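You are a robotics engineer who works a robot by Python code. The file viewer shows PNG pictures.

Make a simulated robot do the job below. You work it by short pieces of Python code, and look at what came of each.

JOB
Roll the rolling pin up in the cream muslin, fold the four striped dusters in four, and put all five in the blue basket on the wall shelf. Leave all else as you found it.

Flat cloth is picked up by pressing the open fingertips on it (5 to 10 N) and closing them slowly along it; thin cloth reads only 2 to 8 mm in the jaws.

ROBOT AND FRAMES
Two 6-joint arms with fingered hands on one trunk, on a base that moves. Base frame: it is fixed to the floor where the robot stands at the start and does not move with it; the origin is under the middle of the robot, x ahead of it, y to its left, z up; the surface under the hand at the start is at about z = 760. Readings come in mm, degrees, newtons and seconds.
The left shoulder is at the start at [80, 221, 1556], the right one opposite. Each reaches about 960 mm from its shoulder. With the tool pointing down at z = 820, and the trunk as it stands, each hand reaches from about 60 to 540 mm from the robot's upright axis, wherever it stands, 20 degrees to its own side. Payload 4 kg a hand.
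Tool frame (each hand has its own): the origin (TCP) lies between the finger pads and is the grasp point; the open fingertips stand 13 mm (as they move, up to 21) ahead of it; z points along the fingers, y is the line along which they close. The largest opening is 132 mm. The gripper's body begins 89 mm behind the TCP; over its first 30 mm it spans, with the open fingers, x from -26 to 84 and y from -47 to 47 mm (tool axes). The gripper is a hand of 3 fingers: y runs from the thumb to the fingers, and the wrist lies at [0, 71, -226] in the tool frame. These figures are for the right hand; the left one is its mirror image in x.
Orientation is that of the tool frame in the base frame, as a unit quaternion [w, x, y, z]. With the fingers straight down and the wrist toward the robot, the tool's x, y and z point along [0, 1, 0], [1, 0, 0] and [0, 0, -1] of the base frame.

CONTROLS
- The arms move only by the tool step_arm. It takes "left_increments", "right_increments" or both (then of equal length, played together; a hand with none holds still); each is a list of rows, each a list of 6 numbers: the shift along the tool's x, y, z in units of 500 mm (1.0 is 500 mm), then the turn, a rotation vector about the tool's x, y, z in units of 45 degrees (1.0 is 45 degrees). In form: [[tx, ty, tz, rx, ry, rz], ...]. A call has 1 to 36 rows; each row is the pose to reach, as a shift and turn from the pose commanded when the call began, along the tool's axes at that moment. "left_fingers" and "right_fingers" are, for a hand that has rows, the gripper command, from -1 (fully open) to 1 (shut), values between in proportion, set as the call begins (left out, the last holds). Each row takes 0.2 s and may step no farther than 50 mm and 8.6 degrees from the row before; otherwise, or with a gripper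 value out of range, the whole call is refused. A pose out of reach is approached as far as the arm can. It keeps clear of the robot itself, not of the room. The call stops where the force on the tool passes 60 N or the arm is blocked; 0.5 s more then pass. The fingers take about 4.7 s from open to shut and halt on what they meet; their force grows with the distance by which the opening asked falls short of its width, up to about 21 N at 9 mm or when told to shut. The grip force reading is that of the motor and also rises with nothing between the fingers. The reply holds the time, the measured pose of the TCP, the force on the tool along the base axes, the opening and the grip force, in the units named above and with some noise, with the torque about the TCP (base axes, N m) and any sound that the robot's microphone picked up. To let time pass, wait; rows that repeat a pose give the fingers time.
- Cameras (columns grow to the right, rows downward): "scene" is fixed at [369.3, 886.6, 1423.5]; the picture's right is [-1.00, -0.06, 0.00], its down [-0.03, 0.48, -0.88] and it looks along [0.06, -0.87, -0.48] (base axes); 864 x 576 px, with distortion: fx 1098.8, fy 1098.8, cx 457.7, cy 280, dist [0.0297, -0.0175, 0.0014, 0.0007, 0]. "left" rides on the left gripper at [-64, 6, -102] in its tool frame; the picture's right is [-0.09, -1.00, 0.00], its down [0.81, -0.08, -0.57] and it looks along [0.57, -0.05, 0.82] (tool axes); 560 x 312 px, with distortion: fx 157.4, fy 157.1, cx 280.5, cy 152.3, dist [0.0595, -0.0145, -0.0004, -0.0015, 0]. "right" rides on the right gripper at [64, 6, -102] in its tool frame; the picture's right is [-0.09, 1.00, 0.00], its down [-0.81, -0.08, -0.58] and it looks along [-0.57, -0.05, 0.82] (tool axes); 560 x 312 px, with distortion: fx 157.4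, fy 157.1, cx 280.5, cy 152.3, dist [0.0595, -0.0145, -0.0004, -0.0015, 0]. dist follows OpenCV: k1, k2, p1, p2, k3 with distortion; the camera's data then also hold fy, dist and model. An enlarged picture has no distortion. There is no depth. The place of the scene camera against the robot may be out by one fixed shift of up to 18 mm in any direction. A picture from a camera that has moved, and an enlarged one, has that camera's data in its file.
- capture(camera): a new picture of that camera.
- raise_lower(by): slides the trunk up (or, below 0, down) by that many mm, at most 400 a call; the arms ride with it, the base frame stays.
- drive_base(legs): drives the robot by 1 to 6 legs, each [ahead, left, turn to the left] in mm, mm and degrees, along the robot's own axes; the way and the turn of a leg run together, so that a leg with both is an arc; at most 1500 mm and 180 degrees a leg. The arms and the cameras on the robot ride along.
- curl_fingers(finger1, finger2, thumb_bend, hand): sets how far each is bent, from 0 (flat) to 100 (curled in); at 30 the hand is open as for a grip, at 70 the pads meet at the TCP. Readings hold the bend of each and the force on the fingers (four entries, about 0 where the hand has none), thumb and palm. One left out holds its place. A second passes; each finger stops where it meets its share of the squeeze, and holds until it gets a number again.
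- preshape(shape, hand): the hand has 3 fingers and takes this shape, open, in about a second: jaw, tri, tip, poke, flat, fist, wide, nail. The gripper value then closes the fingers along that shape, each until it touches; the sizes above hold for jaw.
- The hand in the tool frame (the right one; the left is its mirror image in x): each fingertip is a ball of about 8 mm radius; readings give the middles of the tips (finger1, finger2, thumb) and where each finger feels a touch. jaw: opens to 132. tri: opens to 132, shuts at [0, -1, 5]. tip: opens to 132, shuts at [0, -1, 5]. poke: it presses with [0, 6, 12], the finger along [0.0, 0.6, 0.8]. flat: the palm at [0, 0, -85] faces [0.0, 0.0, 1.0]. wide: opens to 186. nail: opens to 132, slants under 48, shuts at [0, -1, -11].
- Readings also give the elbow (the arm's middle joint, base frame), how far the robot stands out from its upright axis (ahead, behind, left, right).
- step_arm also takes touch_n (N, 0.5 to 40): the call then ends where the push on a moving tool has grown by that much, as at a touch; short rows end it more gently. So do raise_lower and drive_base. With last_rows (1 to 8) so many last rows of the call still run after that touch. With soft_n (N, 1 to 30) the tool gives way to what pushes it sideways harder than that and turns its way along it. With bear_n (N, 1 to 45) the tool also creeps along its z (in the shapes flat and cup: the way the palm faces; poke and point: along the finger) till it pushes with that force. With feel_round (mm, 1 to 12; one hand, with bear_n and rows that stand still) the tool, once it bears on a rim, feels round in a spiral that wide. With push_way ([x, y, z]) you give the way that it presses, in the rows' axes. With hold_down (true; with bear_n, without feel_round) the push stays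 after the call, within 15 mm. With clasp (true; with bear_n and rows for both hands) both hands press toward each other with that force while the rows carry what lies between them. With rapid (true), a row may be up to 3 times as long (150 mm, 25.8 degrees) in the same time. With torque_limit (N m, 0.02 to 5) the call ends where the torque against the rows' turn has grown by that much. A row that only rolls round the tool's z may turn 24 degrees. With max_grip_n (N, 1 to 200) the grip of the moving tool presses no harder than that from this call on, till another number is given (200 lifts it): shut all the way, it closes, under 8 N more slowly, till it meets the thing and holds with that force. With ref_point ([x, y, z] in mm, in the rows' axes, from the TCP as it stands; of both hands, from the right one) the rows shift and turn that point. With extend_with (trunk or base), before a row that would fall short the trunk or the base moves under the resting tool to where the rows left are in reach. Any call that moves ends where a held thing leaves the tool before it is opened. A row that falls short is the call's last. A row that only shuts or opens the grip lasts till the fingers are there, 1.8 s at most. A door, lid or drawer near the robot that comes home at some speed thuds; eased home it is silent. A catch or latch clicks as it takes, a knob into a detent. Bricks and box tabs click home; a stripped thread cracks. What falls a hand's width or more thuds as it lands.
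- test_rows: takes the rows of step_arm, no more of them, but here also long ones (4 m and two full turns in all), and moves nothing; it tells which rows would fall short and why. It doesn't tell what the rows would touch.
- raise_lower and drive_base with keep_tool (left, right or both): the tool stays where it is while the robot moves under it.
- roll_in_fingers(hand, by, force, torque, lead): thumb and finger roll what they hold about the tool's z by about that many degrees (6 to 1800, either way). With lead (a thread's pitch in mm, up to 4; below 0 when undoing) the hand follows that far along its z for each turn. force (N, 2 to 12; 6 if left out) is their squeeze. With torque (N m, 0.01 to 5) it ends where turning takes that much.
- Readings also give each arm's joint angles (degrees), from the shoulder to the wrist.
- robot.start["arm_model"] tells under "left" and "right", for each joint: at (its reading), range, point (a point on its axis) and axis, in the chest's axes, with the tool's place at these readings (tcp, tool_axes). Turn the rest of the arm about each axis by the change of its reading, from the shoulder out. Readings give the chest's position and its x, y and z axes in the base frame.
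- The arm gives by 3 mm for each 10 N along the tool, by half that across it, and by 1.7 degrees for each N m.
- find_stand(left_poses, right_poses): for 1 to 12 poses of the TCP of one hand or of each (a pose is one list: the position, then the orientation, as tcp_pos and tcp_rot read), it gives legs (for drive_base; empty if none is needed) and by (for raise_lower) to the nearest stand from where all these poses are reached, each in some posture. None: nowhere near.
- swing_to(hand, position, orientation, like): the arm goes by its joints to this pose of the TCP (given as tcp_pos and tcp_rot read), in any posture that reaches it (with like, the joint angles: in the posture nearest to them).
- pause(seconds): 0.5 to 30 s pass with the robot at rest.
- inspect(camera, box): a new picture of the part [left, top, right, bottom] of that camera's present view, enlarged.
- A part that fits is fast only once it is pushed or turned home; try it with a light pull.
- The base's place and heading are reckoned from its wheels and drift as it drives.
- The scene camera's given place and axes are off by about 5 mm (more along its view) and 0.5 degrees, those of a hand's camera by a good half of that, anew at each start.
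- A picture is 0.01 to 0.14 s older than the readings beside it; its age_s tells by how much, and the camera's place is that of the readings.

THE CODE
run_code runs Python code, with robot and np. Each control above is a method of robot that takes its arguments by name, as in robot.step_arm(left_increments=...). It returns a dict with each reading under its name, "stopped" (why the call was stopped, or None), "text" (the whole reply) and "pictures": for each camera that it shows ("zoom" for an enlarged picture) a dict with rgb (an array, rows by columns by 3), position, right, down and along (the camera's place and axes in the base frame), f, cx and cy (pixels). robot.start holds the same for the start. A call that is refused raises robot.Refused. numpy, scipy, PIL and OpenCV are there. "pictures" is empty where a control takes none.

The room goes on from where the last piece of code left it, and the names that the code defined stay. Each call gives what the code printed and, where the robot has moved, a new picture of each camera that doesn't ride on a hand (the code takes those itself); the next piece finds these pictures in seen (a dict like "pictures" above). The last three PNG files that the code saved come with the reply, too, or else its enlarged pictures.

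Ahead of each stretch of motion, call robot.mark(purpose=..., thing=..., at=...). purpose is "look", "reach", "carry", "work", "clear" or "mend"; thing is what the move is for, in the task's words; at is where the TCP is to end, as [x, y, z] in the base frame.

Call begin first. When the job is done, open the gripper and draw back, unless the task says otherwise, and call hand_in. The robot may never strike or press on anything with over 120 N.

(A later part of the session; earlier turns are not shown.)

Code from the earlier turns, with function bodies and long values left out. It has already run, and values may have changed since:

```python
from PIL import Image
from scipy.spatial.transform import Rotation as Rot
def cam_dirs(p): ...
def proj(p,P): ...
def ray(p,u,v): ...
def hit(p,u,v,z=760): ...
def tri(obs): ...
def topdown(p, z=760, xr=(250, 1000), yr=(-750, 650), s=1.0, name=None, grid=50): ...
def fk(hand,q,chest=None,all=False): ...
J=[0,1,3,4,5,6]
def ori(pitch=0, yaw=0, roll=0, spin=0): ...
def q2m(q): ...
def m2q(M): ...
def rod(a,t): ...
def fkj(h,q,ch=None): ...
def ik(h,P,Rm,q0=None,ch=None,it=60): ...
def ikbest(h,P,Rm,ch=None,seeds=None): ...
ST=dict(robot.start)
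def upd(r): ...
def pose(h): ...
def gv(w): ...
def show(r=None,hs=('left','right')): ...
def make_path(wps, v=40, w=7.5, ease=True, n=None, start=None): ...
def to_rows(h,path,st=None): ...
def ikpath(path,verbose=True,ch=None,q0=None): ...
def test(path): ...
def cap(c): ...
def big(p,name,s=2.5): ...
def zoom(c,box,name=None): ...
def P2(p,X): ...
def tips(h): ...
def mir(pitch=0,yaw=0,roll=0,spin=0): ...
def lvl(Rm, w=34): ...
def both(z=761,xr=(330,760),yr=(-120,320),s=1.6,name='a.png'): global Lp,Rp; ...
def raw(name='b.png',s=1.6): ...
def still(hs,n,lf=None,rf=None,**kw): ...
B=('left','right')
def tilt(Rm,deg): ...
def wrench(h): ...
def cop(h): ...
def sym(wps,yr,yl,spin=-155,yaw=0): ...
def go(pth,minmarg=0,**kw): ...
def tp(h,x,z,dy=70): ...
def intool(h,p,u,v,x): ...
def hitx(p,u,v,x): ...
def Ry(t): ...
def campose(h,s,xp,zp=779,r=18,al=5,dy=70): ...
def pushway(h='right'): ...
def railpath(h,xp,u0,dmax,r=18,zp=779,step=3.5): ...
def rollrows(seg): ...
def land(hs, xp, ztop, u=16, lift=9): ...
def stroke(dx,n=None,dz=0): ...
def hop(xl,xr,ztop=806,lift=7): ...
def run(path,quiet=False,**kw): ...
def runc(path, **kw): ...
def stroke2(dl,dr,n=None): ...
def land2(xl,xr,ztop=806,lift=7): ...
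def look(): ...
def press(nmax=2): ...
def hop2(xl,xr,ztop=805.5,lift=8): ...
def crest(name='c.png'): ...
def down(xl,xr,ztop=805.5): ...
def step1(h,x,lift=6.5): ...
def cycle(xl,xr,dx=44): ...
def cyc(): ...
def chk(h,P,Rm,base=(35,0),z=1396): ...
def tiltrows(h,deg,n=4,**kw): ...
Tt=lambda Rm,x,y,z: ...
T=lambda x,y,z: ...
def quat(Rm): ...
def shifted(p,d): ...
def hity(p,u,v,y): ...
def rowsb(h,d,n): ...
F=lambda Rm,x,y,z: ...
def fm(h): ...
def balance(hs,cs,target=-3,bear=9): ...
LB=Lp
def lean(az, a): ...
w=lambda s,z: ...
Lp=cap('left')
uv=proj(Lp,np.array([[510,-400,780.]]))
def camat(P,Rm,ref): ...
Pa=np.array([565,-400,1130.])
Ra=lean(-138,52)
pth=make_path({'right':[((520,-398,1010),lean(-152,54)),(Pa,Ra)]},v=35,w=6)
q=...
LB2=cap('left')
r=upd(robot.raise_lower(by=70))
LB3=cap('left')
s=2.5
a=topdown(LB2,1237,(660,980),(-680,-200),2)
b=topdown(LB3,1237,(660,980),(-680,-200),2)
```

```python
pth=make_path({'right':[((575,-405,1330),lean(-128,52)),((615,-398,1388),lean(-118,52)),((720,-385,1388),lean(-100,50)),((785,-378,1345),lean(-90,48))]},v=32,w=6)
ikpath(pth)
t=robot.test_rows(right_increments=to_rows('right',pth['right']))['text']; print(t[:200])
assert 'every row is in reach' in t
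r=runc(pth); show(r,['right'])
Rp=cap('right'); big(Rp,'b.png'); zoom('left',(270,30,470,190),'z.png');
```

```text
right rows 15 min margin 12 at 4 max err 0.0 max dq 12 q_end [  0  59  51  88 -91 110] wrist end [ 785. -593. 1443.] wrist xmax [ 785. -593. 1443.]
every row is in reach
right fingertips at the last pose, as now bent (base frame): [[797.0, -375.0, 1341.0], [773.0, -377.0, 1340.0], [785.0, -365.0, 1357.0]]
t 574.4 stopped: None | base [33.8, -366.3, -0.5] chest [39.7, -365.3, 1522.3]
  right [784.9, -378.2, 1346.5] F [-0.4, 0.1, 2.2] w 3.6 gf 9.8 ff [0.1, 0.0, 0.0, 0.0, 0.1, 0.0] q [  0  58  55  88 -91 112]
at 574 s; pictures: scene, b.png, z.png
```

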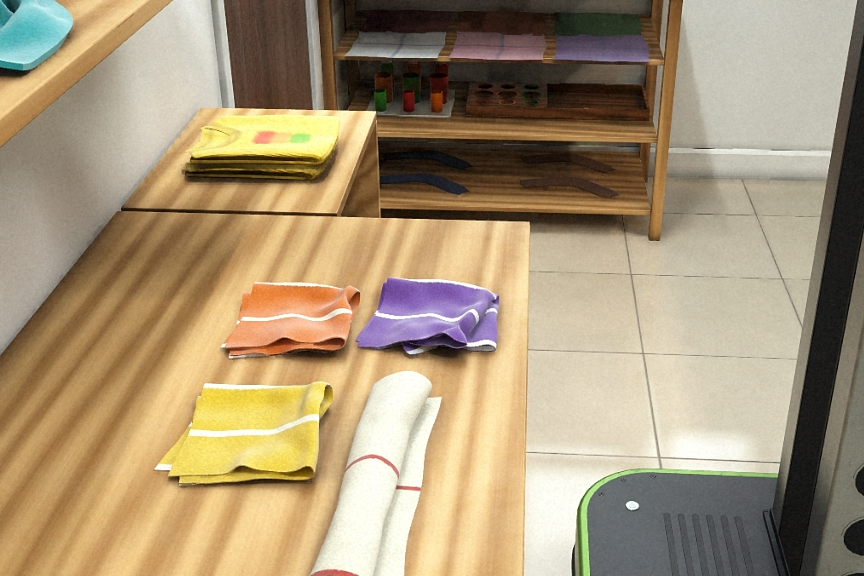

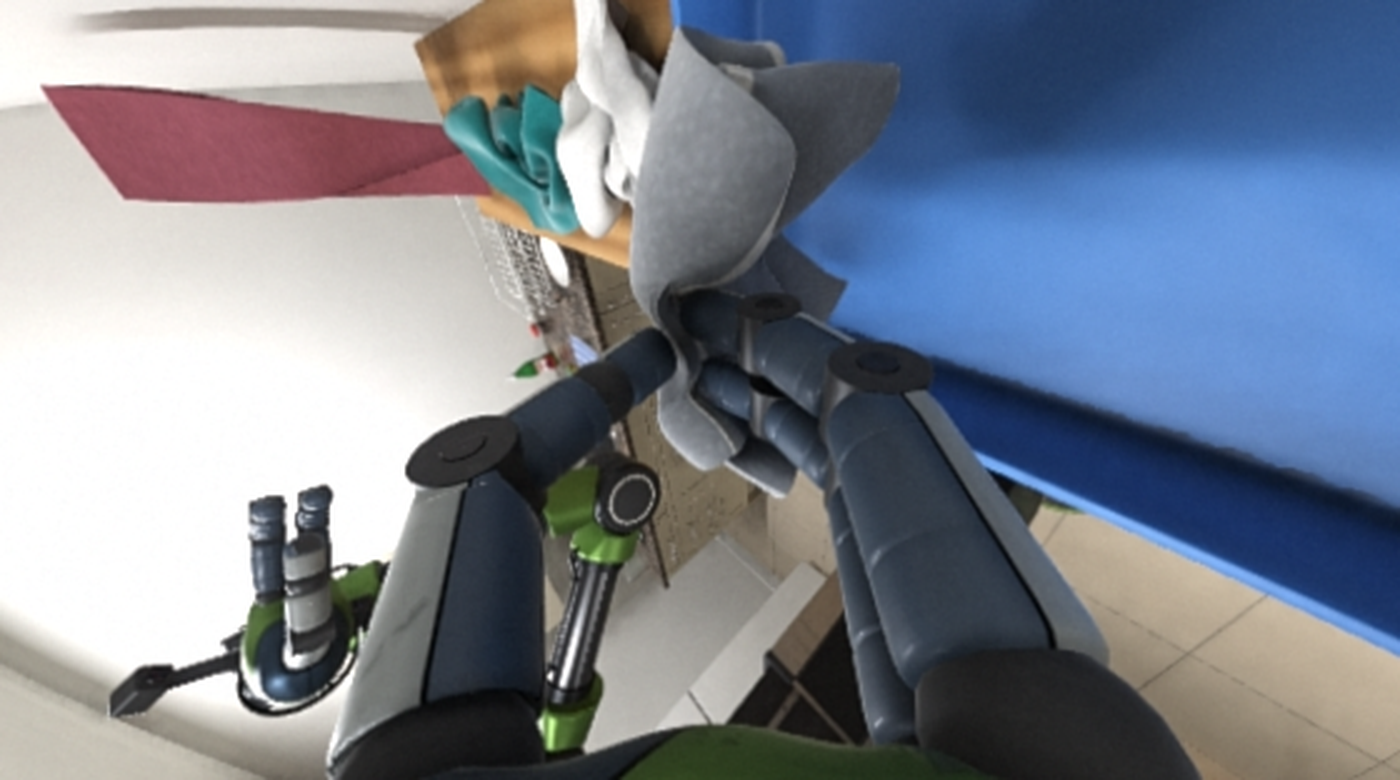

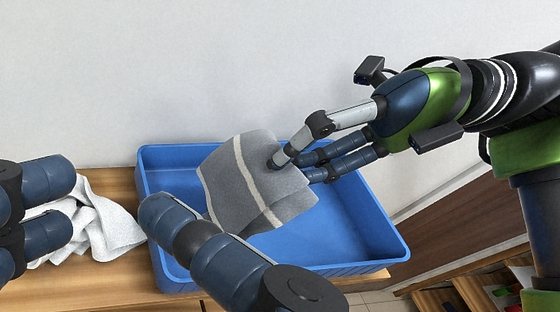

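```python
pth=make_path({'right':[((785,-405,1312),lean(-90,48)),((785,-465,1275),lean(-90,44)),((785,-515,1250),lean(-90,36)),((785,-546,1240),lean(-90,28))]},v=16,w=4)
ikpath(pth)
r=runc(pth); show(r,['right'])
Rp=cap('right'); big(Rp,'b.png'); zoom('left',(290,60,450,190),'z.png');
```

```text
right rows 15 min margin 10 at 14 max err 0.1 max dq 4 q_end [  10   60   43   70 -105   98] wrist end [ 785. -714. 1406.] wrist xmax [ 785. -622. 1409.]
t 578.5 stopped: None | base [33.8, -366.3, -0.5] chest [39.7, -365.9, 1522.3]
  right [785.6, -546.4, 1239.8] F [0.1, 0.6, 1.1] w 3.4 gf 10.2 ff [0.1, 0.1, 0.1, 0.1, 0.0, 0.0] q [  10   58   46   71 -105  100]
at 579 s; pictures: scene, b.png, z.png
```

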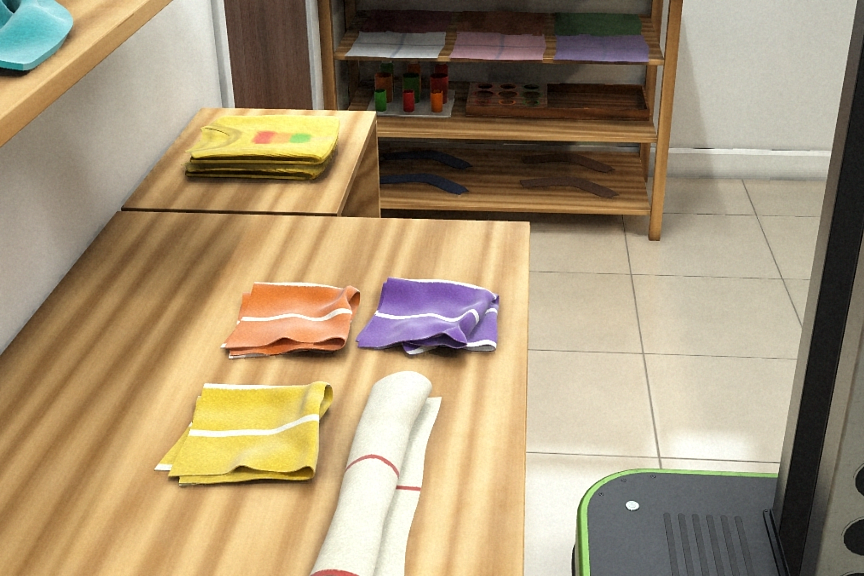

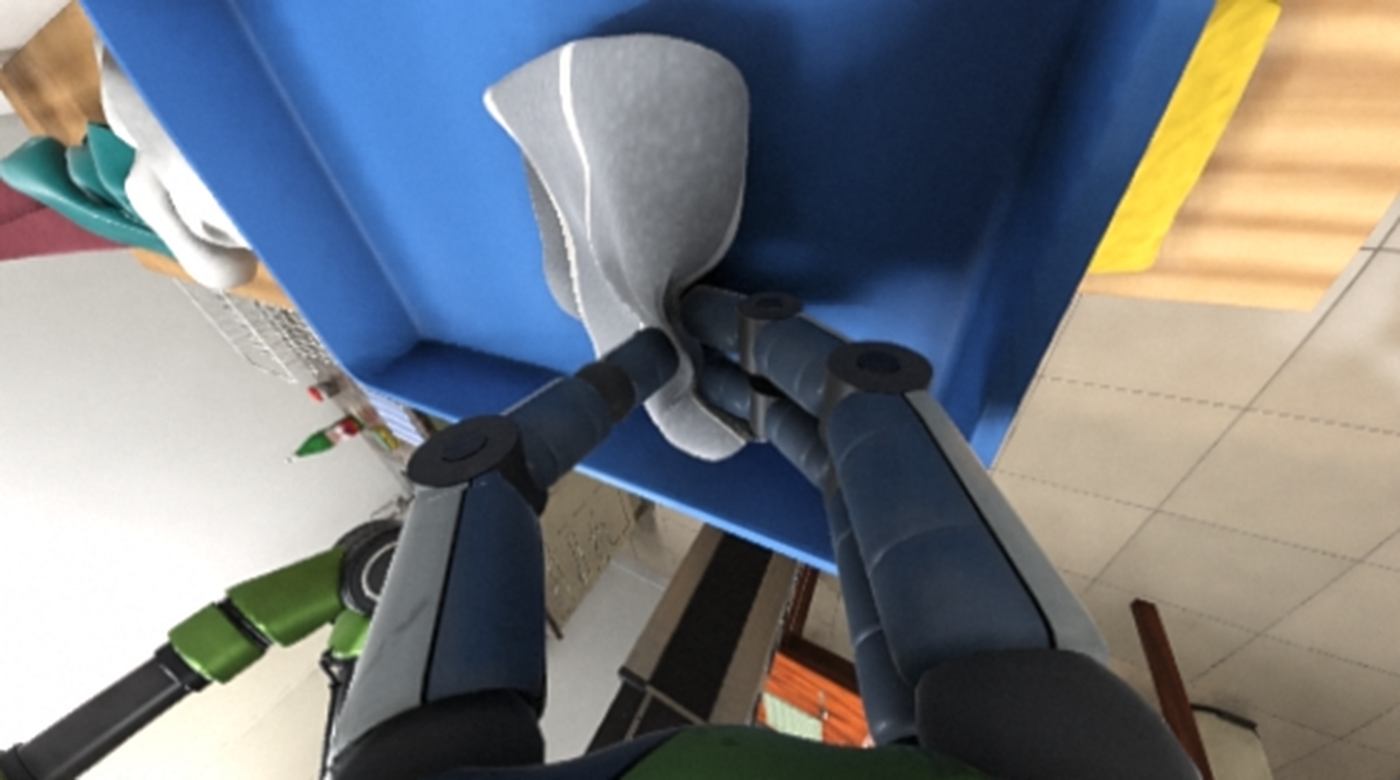

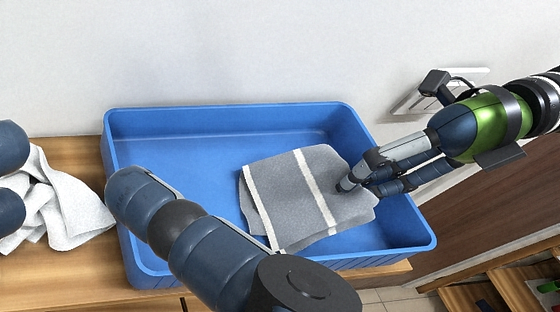

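```python
zoom('right',(180,10,320,190),'a.png'); zoom('left',(345,90,410,140),'z.png');
```

```text
at 579 s; pictures: a.png, z.png
```

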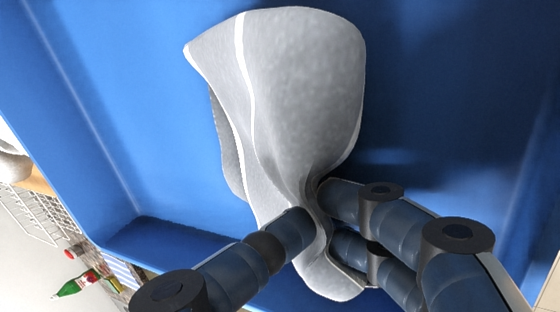

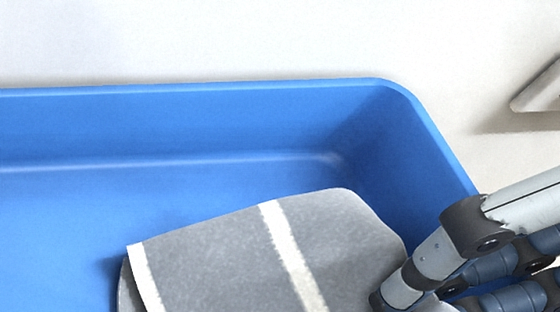

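```python
robot.mark(purpose='look',thing='grey striped duster',at=[633,-137,1509])
P,Rm=pose('left')
Rn=Rm@Rot.from_euler('z',24,degrees=True).as_matrix()
pth=make_path({'left':[(P,Rn)]},w=8); ikpath(pth)
r=go(pth,quiet=True)
Lp=cap('left'); big(Lp,'b.png')
uv=proj(Lp,np.array([[785,-490,1195.]]))[0]; print(uv)
zoom('left',(uv[0]-60,uv[1]-34,uv[0]+60,uv[1]+34),'z.png');
```

```text
left rows 6 min margin -9 at 5 max err 0.1 max dq 4 q_end [  18   47  130   71 -124   87] wrist end [ 458.  -40. 1634.] wrist xmax [ 458.  -40. 1634.]
left rows 6 min margin -9 at 5 max err 0.1 max dq 4 q_end [  18   47  130   71 -124   87] wrist end [ 458.  -40. 1634.] wrist xmax [ 458.  -40. 1634.]
left hand would fall short: row 4, 5, 6 (row 4: joint 5 at its end (1 is at the shoulder); short by 1.0 mm and 6.0 degrees; no clear posture reaches the last pose from here; it does with the base -141.0 mm ahead and 141.0 to the left; it does with the tool turned by [0.0, -14.0, 5.0] degrees about the base axes; with extend_with the robot looks for a place from which the rows are in reach)
left fingertips at the last pose, as now bent (base frame): [[648.0, -127.0, 1525.0], [640.0, -116.0, 1505.0], [629.0, -157.0, 1501.0]]
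Traceback (most recent call last):
  File "code201", line 5, in <module>
    r=go(pth,quiet=True)
  File "code30", line 6, in go
    ikpath(pth); print(t); raise RuntimeError('not in reach')
                           ^^^^^^^^^^^^^^^^^^^^^^^^^^^^^^^^^^
RuntimeError: not in reach
at 579 s; pictures: scene
```

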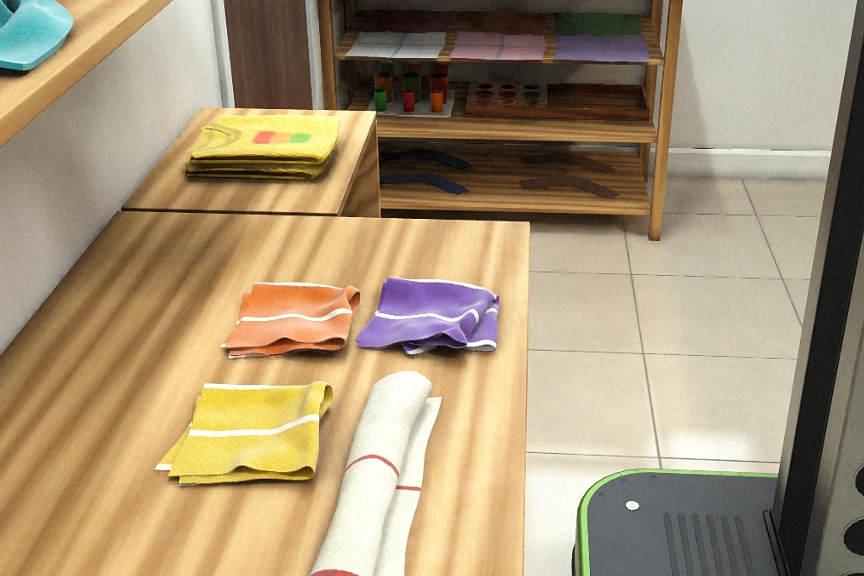

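```python
def camL(P,Rm,ref):
    p=dict(ref); p['position']=np.array(P)+Rm@np.array([-64,6,-102.])
    p['right']=Rm@np.array([-0.09,-1,0.]); p['down']=Rm@np.array([0.81,-0.08,-0.57]); p['along']=Rm@np.array([0.57,-0.05,0.82]); return p
pts=np.array([[705,-255,1190],[705,-420,1200],[705,-615,1238],[930,-255,1238],[930,-615,1238.]])
for P,Rm in [((633,-137,1509),ori(64,-10,0,90)),((640,-150,1410),ori(60,-10,0,90)),((650,-160,1420),ori(56,-10,0,90)),((655,-150,1410),ori(56,-5,0,80)),((660,-170,1400),ori(52,-15,0,85)),((660,-170,1400),ori(55,-10,0,75))]:
    c=camL(P,Rm,LB3); q,e,m=ik('left',np.array(P,float),Rm,np.array(ST['left_joint angles'],float),None)
    print(P,np.round(proj(c,pts)*2.5).astype(int).tolist(),np.round(q[J]).astype(int),round(m))
```

```text
(633, -137, 1509) [[773, 447], [914, 432], [1099, 405], [744, 271], [999, 259]] [  20   42  133   70 -108  102] 7
(640, -150, 1410) [[788, 402], [965, 383], [1207, 348], [754, 182], [1075, 171]] [  17   28  133   64 -105   92] 10
(650, -160, 1420) [[778, 399], [954, 380], [1197, 346], [748, 171], [1081, 157]] [  14   33  130   63 -108   97] 7
(655, -150, 1410) [[832, 394], [1042, 361], [1365, 299], [785, 156], [1189, 87]] [  13   33  130   58 -113   90] 2
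(660, -170, 1400) [[783, 373], [971, 324], [1243, 244], [715, 126], [1090, 45]] [  13   35  124   66 -114   91] 1
(660, -170, 1400) [[820, 379], [1032, 313], [1365, 195], [736, 142], [1145, 0]] [  11   34  127   60 -117   84] -2
at 579 s; pictures: none, as the robot has not moved
```

```python
robot.mark(purpose='look',thing='grey striped duster',at=[640,-150,1410])
r=go(make_path({'left':[((640,-150,1410),ori(60,-10,0,90))]},v=35),quiet=True,lf=4)
Lp=cap('left'); big(Lp,'b.png')
uv=proj(Lp,np.array([[785,-480,1205.]]))[0]; print(uv)
zoom('left',(uv[0]-63,uv[1]-35,uv[0]+63,uv[1]+35),'z.png');
```

```text
[396.29535953 120.33948145]
at 580 s; pictures: scene, b.png, z.png
```

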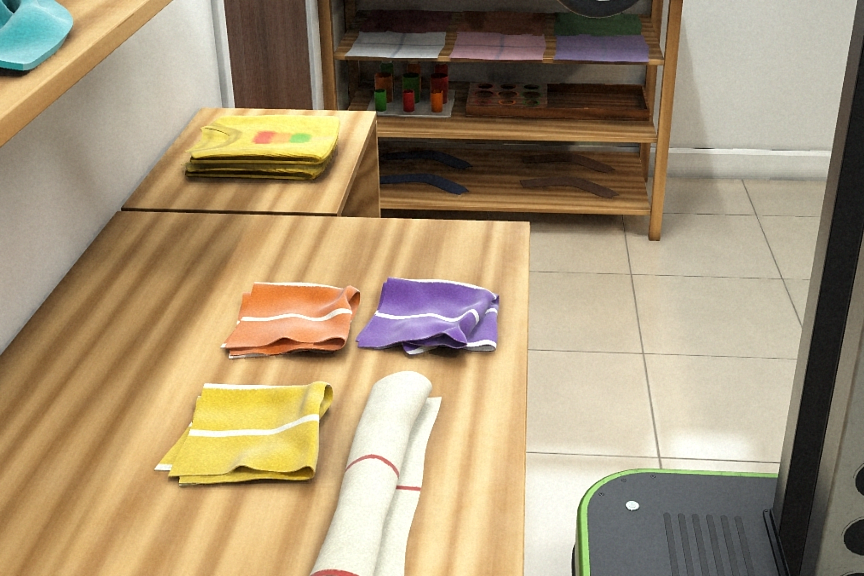

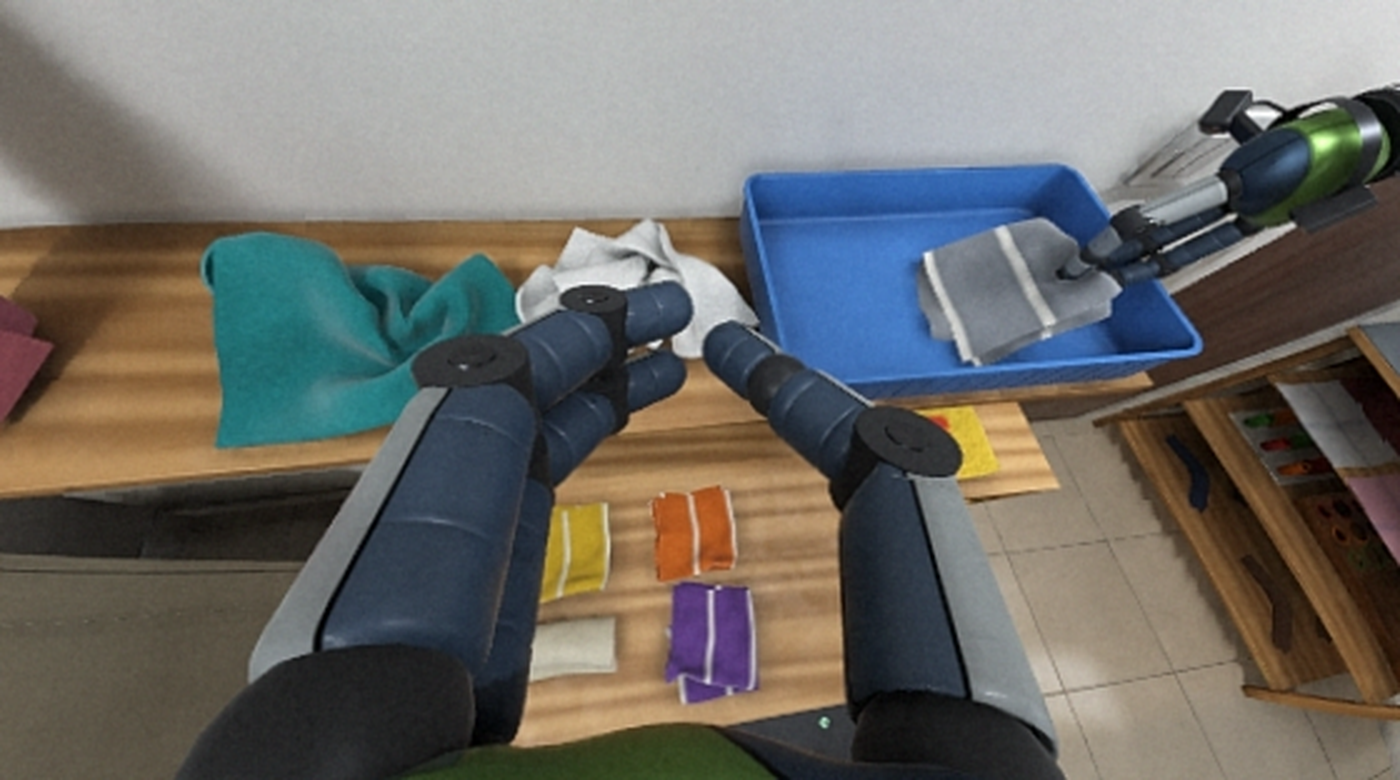

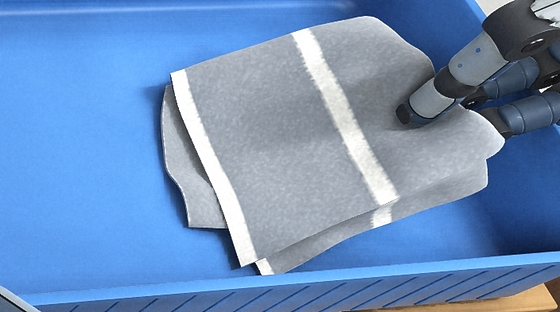

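```python
robot.mark(purpose='clear',thing='grey striped duster',at=[740,-560,1310])
r=still(['right'],3,rf=24)
pth=make_path({'right':[((785,-566,1258),lean(-90,30)),((750,-560,1310),lean(-100,38))]},v=[14,28],w=6)
ikpath(pth)
r=runc(pth); show(r,['right'])
Lp=cap('left'); Rp=cap('right'); big(Rp,'b.png')
zoom('left',(uv[0]-63,uv[1]-35,uv[0]+63,uv[1]+35),'z.png'); topdown(Lp,1195,(680,960),(-660,-220),2.2,'a.png');
```

```text
t 581.5 stopped: None | base [33.8, -366.3, -0.5] chest [39.5, -366.1, 1522.3]
  right [785.6, -545.8, 1239.8] F [0.4, 0.6, 1.2] w 25.6 gf 0.2 ff [0.0, 0.0, 0.0, 0.1, 0.0, 0.0] q [  10   58   46   71 -105  100]
right rows 7 min margin 9 at 2 max err 0.1 max dq 11 q_end [  15   50   70   82 -100  118] wrist end [ 716. -752. 1444.] wrist xmax [ 785. -739. 1415.]
t 583.5 stopped: None | base [33.8, -366.3, -0.5] chest [39.3, -366.2, 1522.3]
  right [749.4, -560.0, 1309.7] F [0.2, 0.1, 1.8] w 25.8 gf 0.0 ff [0.0, 0.0, 0.1, 0.1, 0.0, 0.0] q [  15   49   72   82 -101  119]
at 583 s; pictures: scene, b.png, z.png, a.png
```

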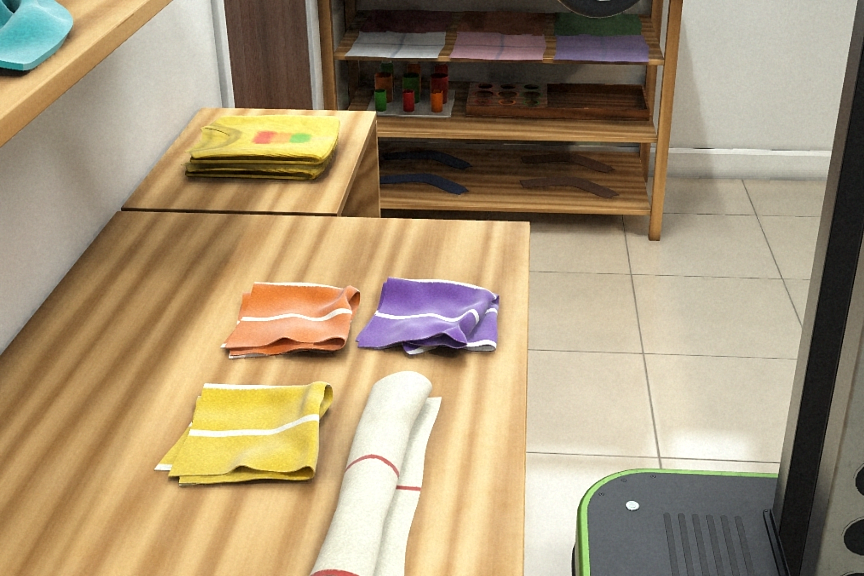

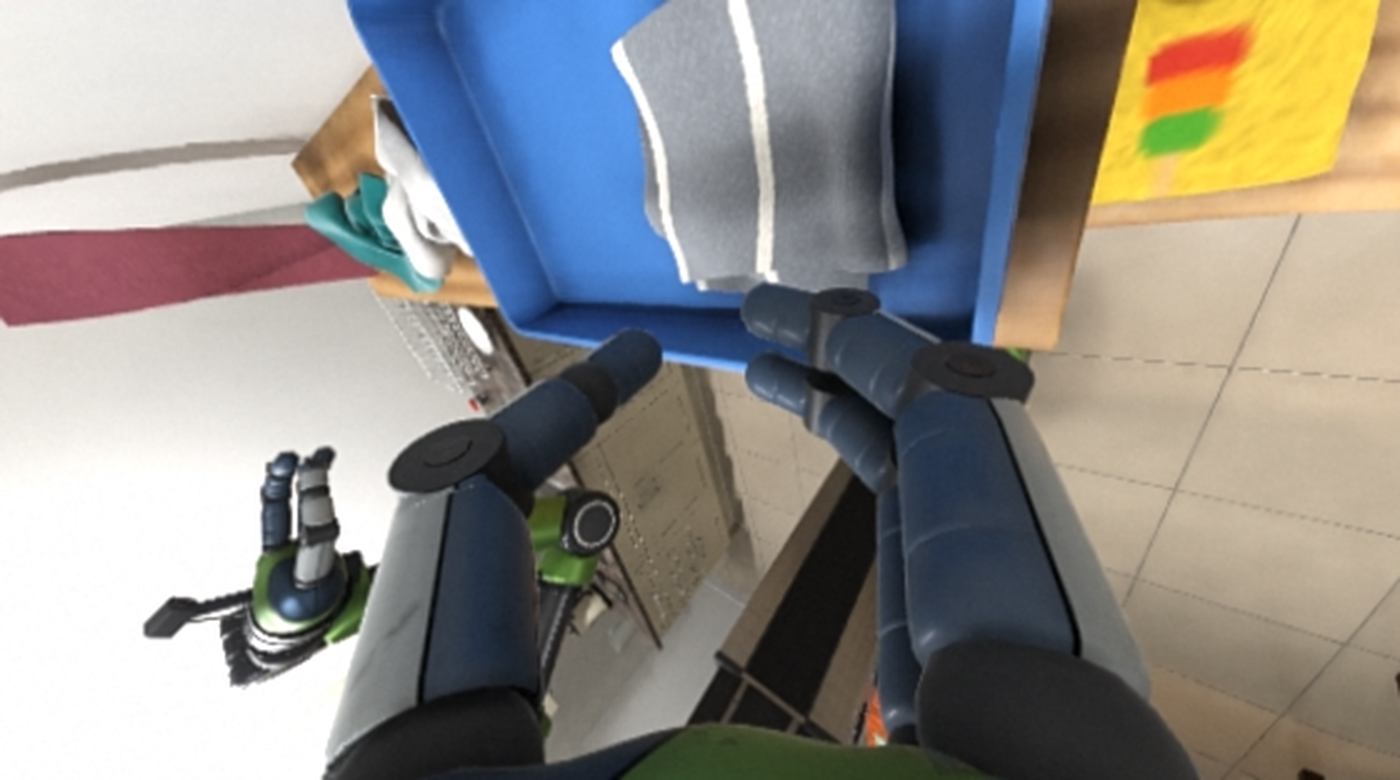

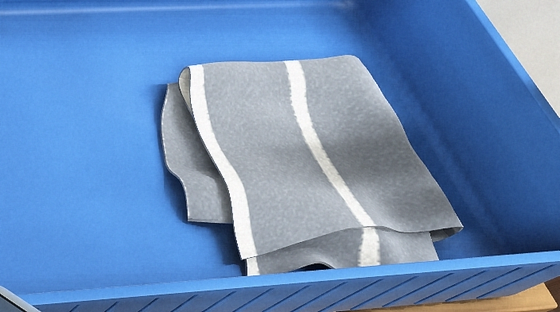

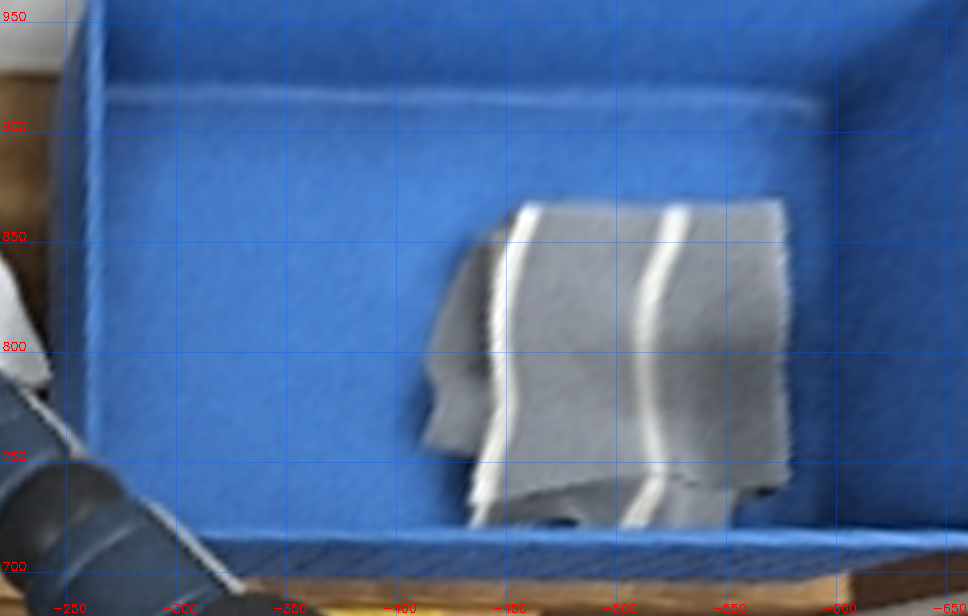

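```python
robot.mark(purpose='reach',thing='purple striped duster',at=[472,-262,845])
pth=make_path({'right':[((630,-520,1295),lean(-112,45)),((570,-450,1180),lean(-112,40)),((510,-340,990),lean(-100,15)),((472,-262,845),lean(-90,0))]},v=45,w=7)
ikpath(pth)
r=go(pth,rf=45)
Rp=cap('right'); big(Rp,'b.png'); topdown(Rp,772,(350,630),(-350,-70),3,'a.png'); zoom('scene',(340,255,520,375),'z.png');
```

```text
right rows 18 min margin 15 at 0 max err 0.1 max dq 13 q_end [-36  11  70  37 -61 113] wrist end [ 472. -333. 1071.] wrist xmax [ 694. -749. 1441.]
t 588.5 stopped: None | base [33.8, -366.3, -0.5] chest [37.8, -364.7, 1522.3]
  right [474.1, -261.0, 844.7] F [-0.3, 0.1, 0.4] w 45.1 gf 0.1 ff [0.1, 0.0, 0.1, 0.0, 0.1, 0.1] q [-36  11  70  37 -61 113]
at 589 s; pictures: scene, b.png, a.png, z.png
```

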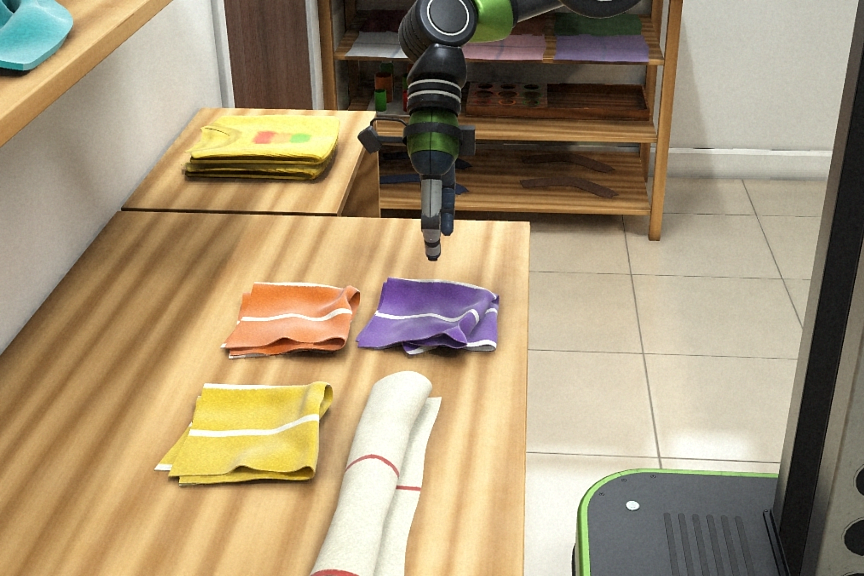

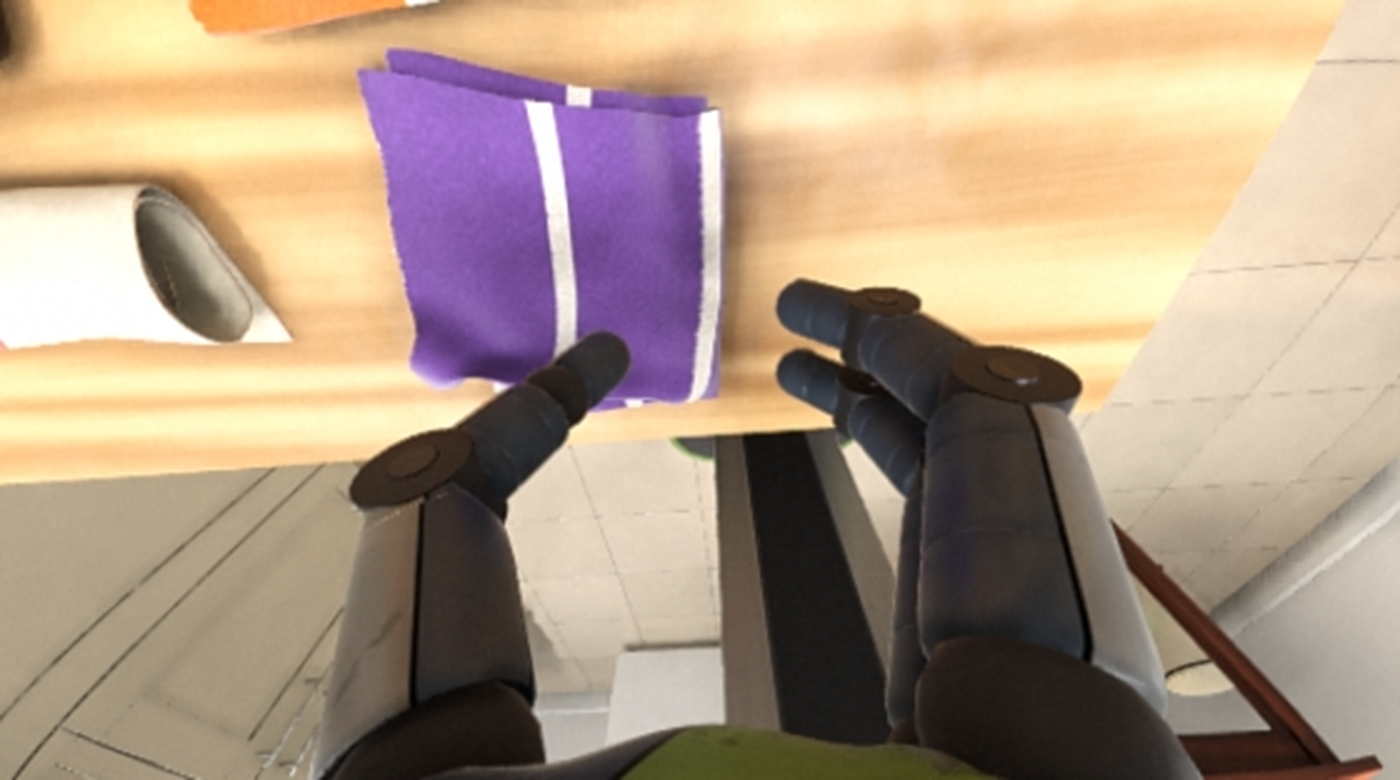

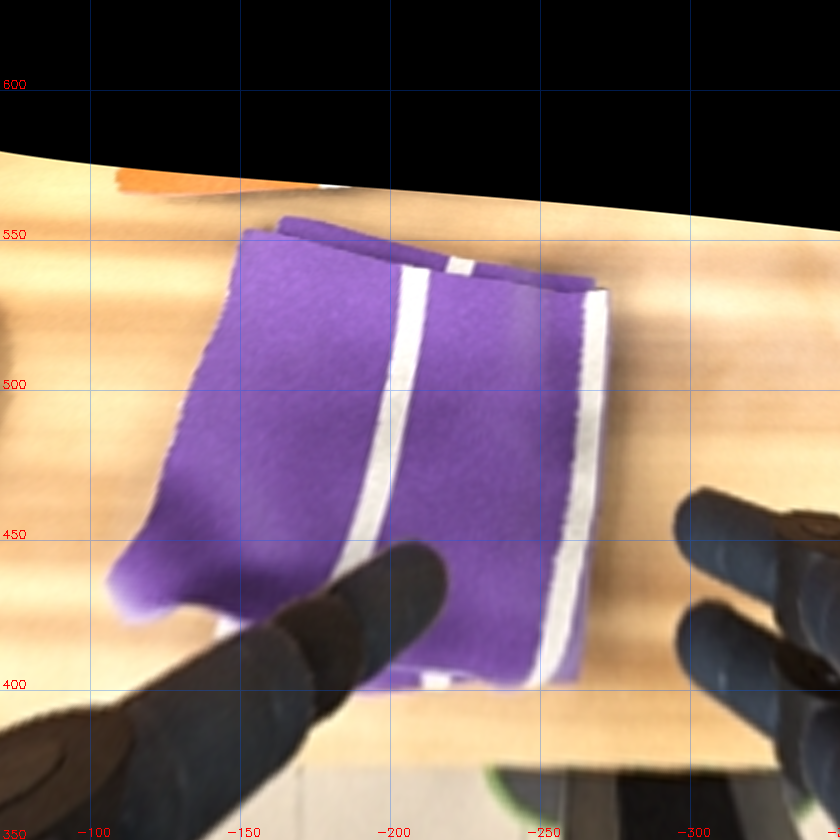

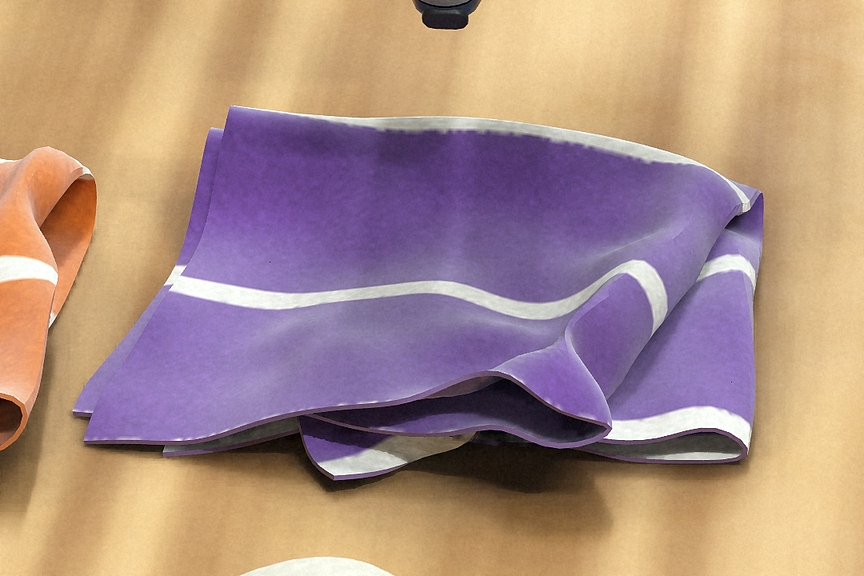

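```python
RP=tilt(lean(-94,0),1.8)
robot.mark(purpose='reach',thing='purple striped duster',at=[470,-250,775])
pth=make_path({'right':[((470,-251,808),RP),((470,-250,779),RP)]},v=20); ikpath(pth)
r=go(pth,quiet=True)
print(ST['right_ft_force'])
Z0={h:wrench(h) for h in B}
r=still(['right'],5,bear_n=8)
print(cop('right'),tips('right').round(1))
Rp=cap('right'); big(Rp,'b.png')
```

```text
right rows 6 min margin 49 at 5 max err 0.0 max dq 5 q_end [-37  16  51  45 -46 104] wrist end [ 465. -328. 1002.] wrist xmax [ 473. -331. 1065.]
[0.2, 0.4, 0.8]
t 591.6 stopped: None | base [33.8, -366.3, -0.5] chest [36.4, -364.9, 1522.3]
  right [470.6, -249.8, 775.4] F [-3.2, -0.9, 10.1] w 45.3 gf 0.1 ff [3.1, 5.5, 0.0, 0.0, 0.0, 0.0] q [-37  16  50  45 -46 104]
{'f': array([-3.3,  1.3, -9.3]), 'm': array([-0.199,  0.026,  0.069]), 'y': np.float64(19.5), 'x': np.float64(7.3)} [[ 481.1 -280.8  769.5]
 [ 456.5 -279.2  769.5]
 [ 473.4 -218.6  771.9]]
at 592 s; pictures: scene, b.png
```

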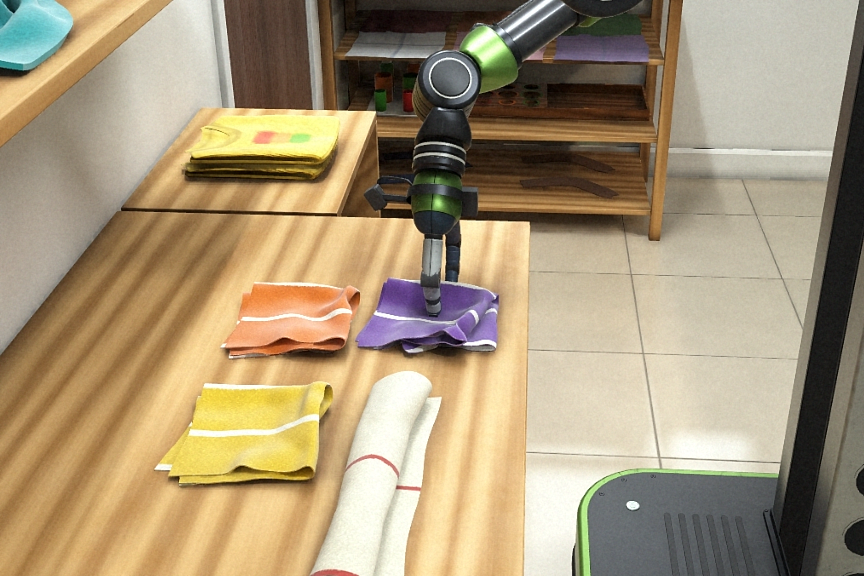

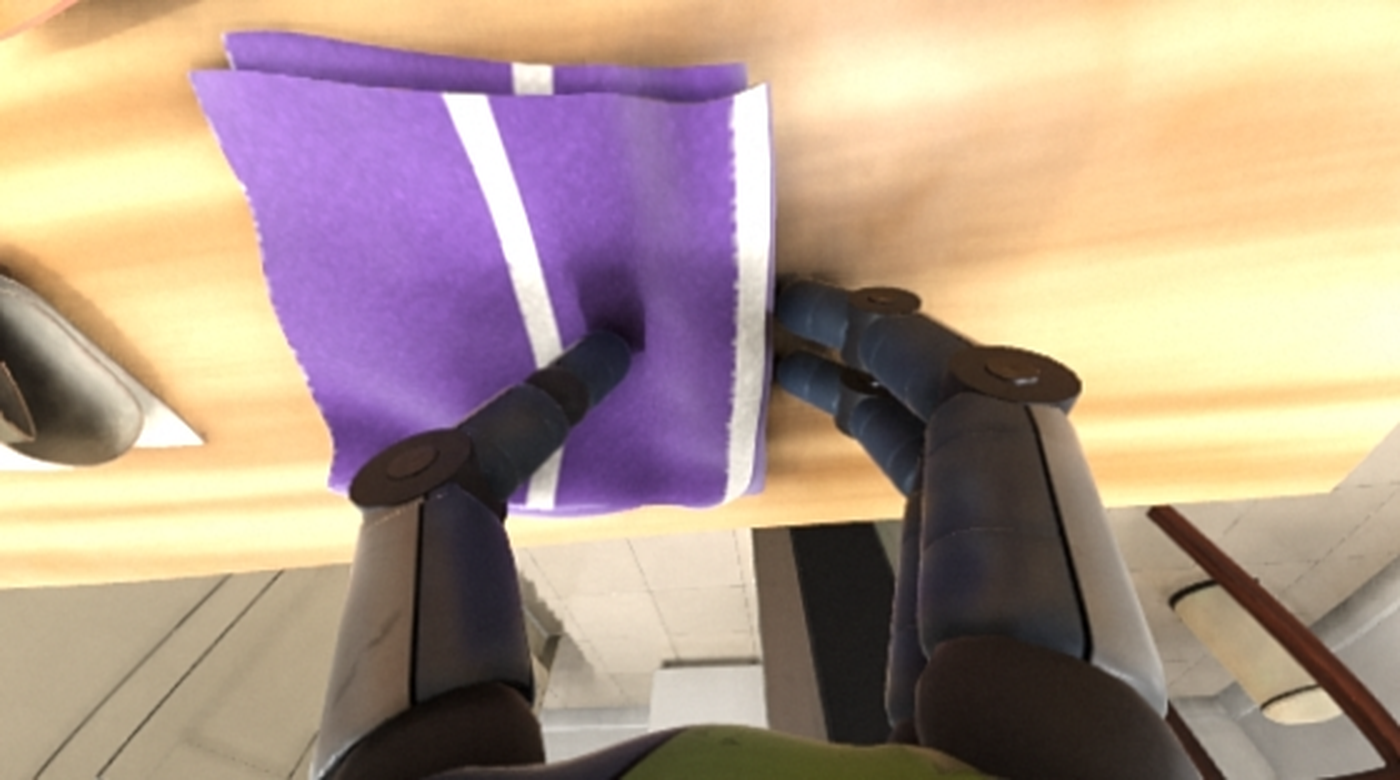

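```python
r=upd(robot.step_arm(right_increments=[[0,0,0,-0.6/45,0,0]]*9,right_fingers=gv(0),bear_n=8,max_grip_n=10)); show(r,['right'])
print(cop('right'),tips('right').round(1))
Rp=cap('right'); big(Rp,'b.png'); zoom('scene',(340,250,520,370),'z.png');
```

```text
t 594.1 stopped: None | base [33.8, -366.3, -0.5] chest [37.0, -365.0, 1522.3]
  right [472.0, -249.2, 775.1] F [-0.3, -1.5, 9.1] w 9.4 gf 0.1 ff [1.8, 0.4, 0.0, 0.1, 0.0, 0.1] q [-37  16  50  45 -46 104]
{'f': array([-0.3,  1.7, -8.4]), 'm': array([0.184, 0.048, 0.04 ]), 'y': np.float64(-24.6), 'x': np.float64(6.3)} [[ 483.9 -253.8  769.4]
 [ 460.  -252.9  769.6]
 [ 474.3 -226.7  771.2]]
at 595 s; pictures: scene, b.png, z.png
```

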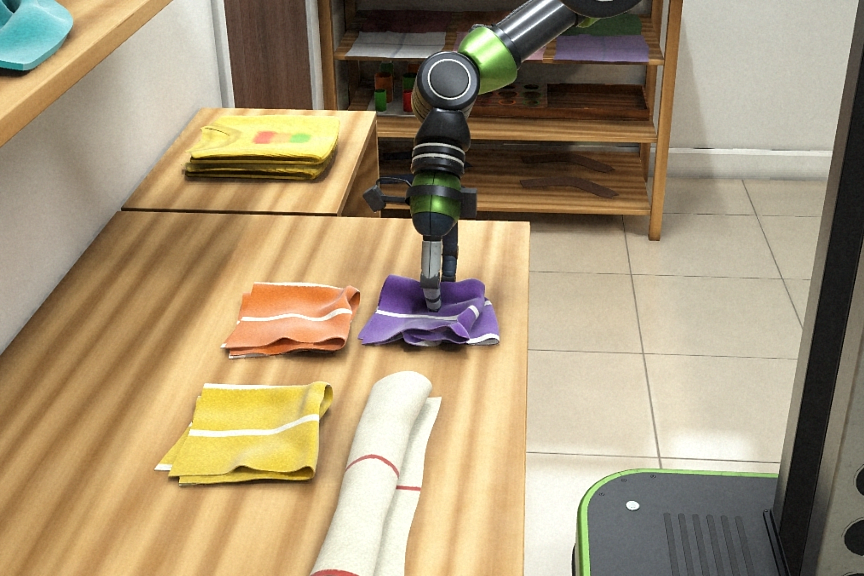

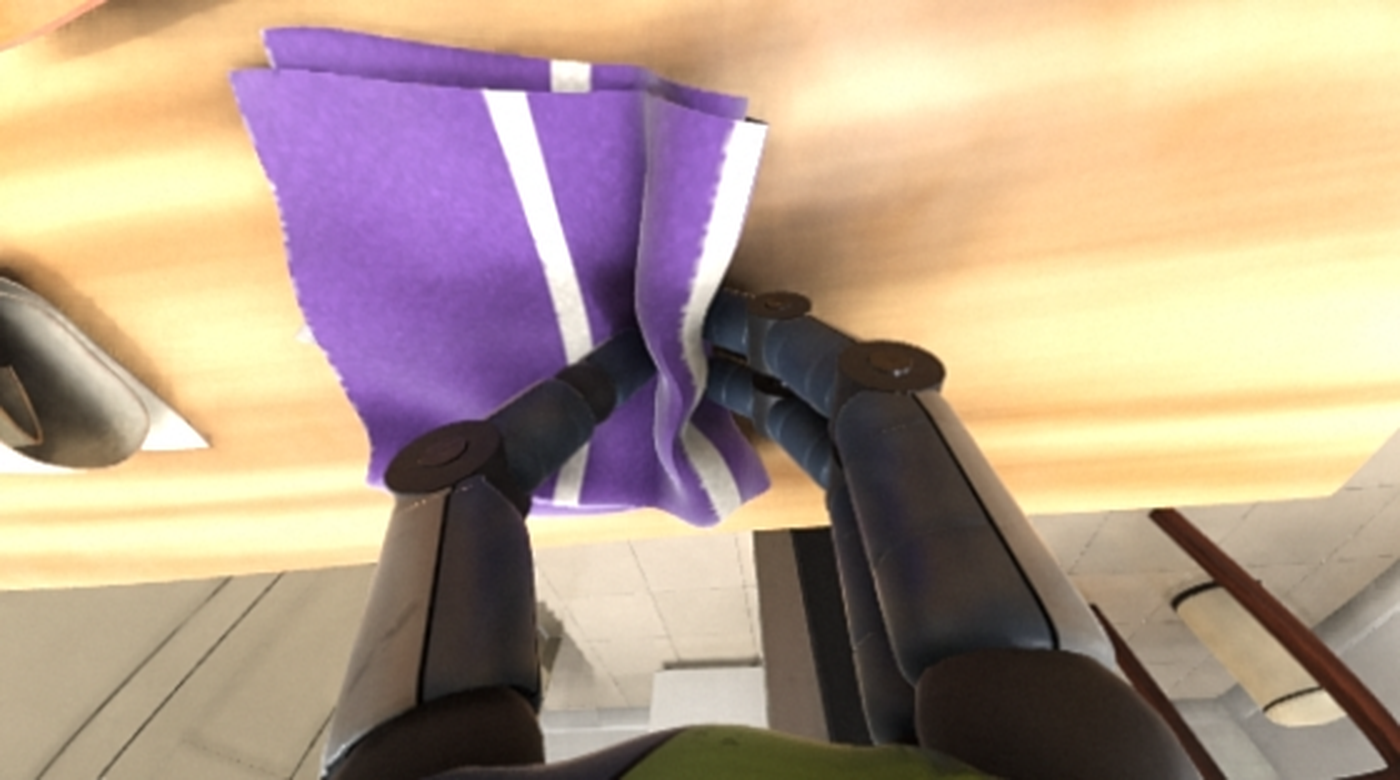

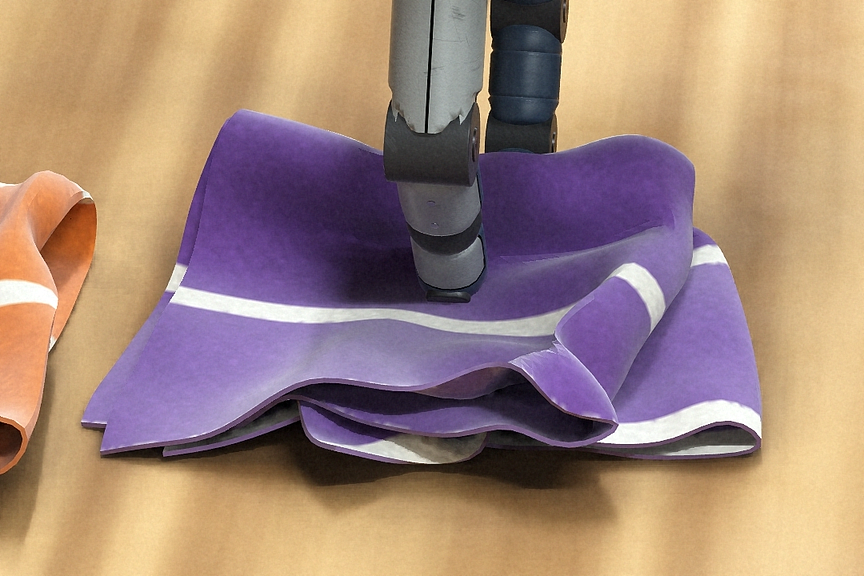

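```python
robot.mark(purpose='carry',thing='purple striped duster',at=[485,-265,925])
P,Rm=pose('right')
pth=make_path({'right':[(P+[0,0,3],Rm),((472,-249,792),lean(-94,7)),((474,-250,840),lean(-94,30)),((485,-262,925),lean(-96,48))]},v=[1.5,10,18,25],w=7)
ikpath(pth)
r=runc(pth); show(r,['right'])
Rp=cap('right'); big(Rp,'b.png'); zoom('scene',(300,130,540,330),'z.png');
```

```text
right rows 13 min margin 47 at 0 max err 0.1 max dq 8 q_end [-18   2  73  94 -67  74] wrist end [ 463. -476. 1023.] wrist xmax [ 465. -326.  999.]
t 597.9 stopped: None | base [33.8, -366.3, -0.5] chest [37.6, -365.1, 1522.3]
  right [483.1, -262.8, 921.6] F [0.1, 0.0, 1.5] w 4.2 gf 10.0 ff [0.0, 0.1, 0.0, 0.1, 0.0, 0.0] q [-18   1  74  94 -66  75]
at 598 s; pictures: scene, b.png, z.png
```

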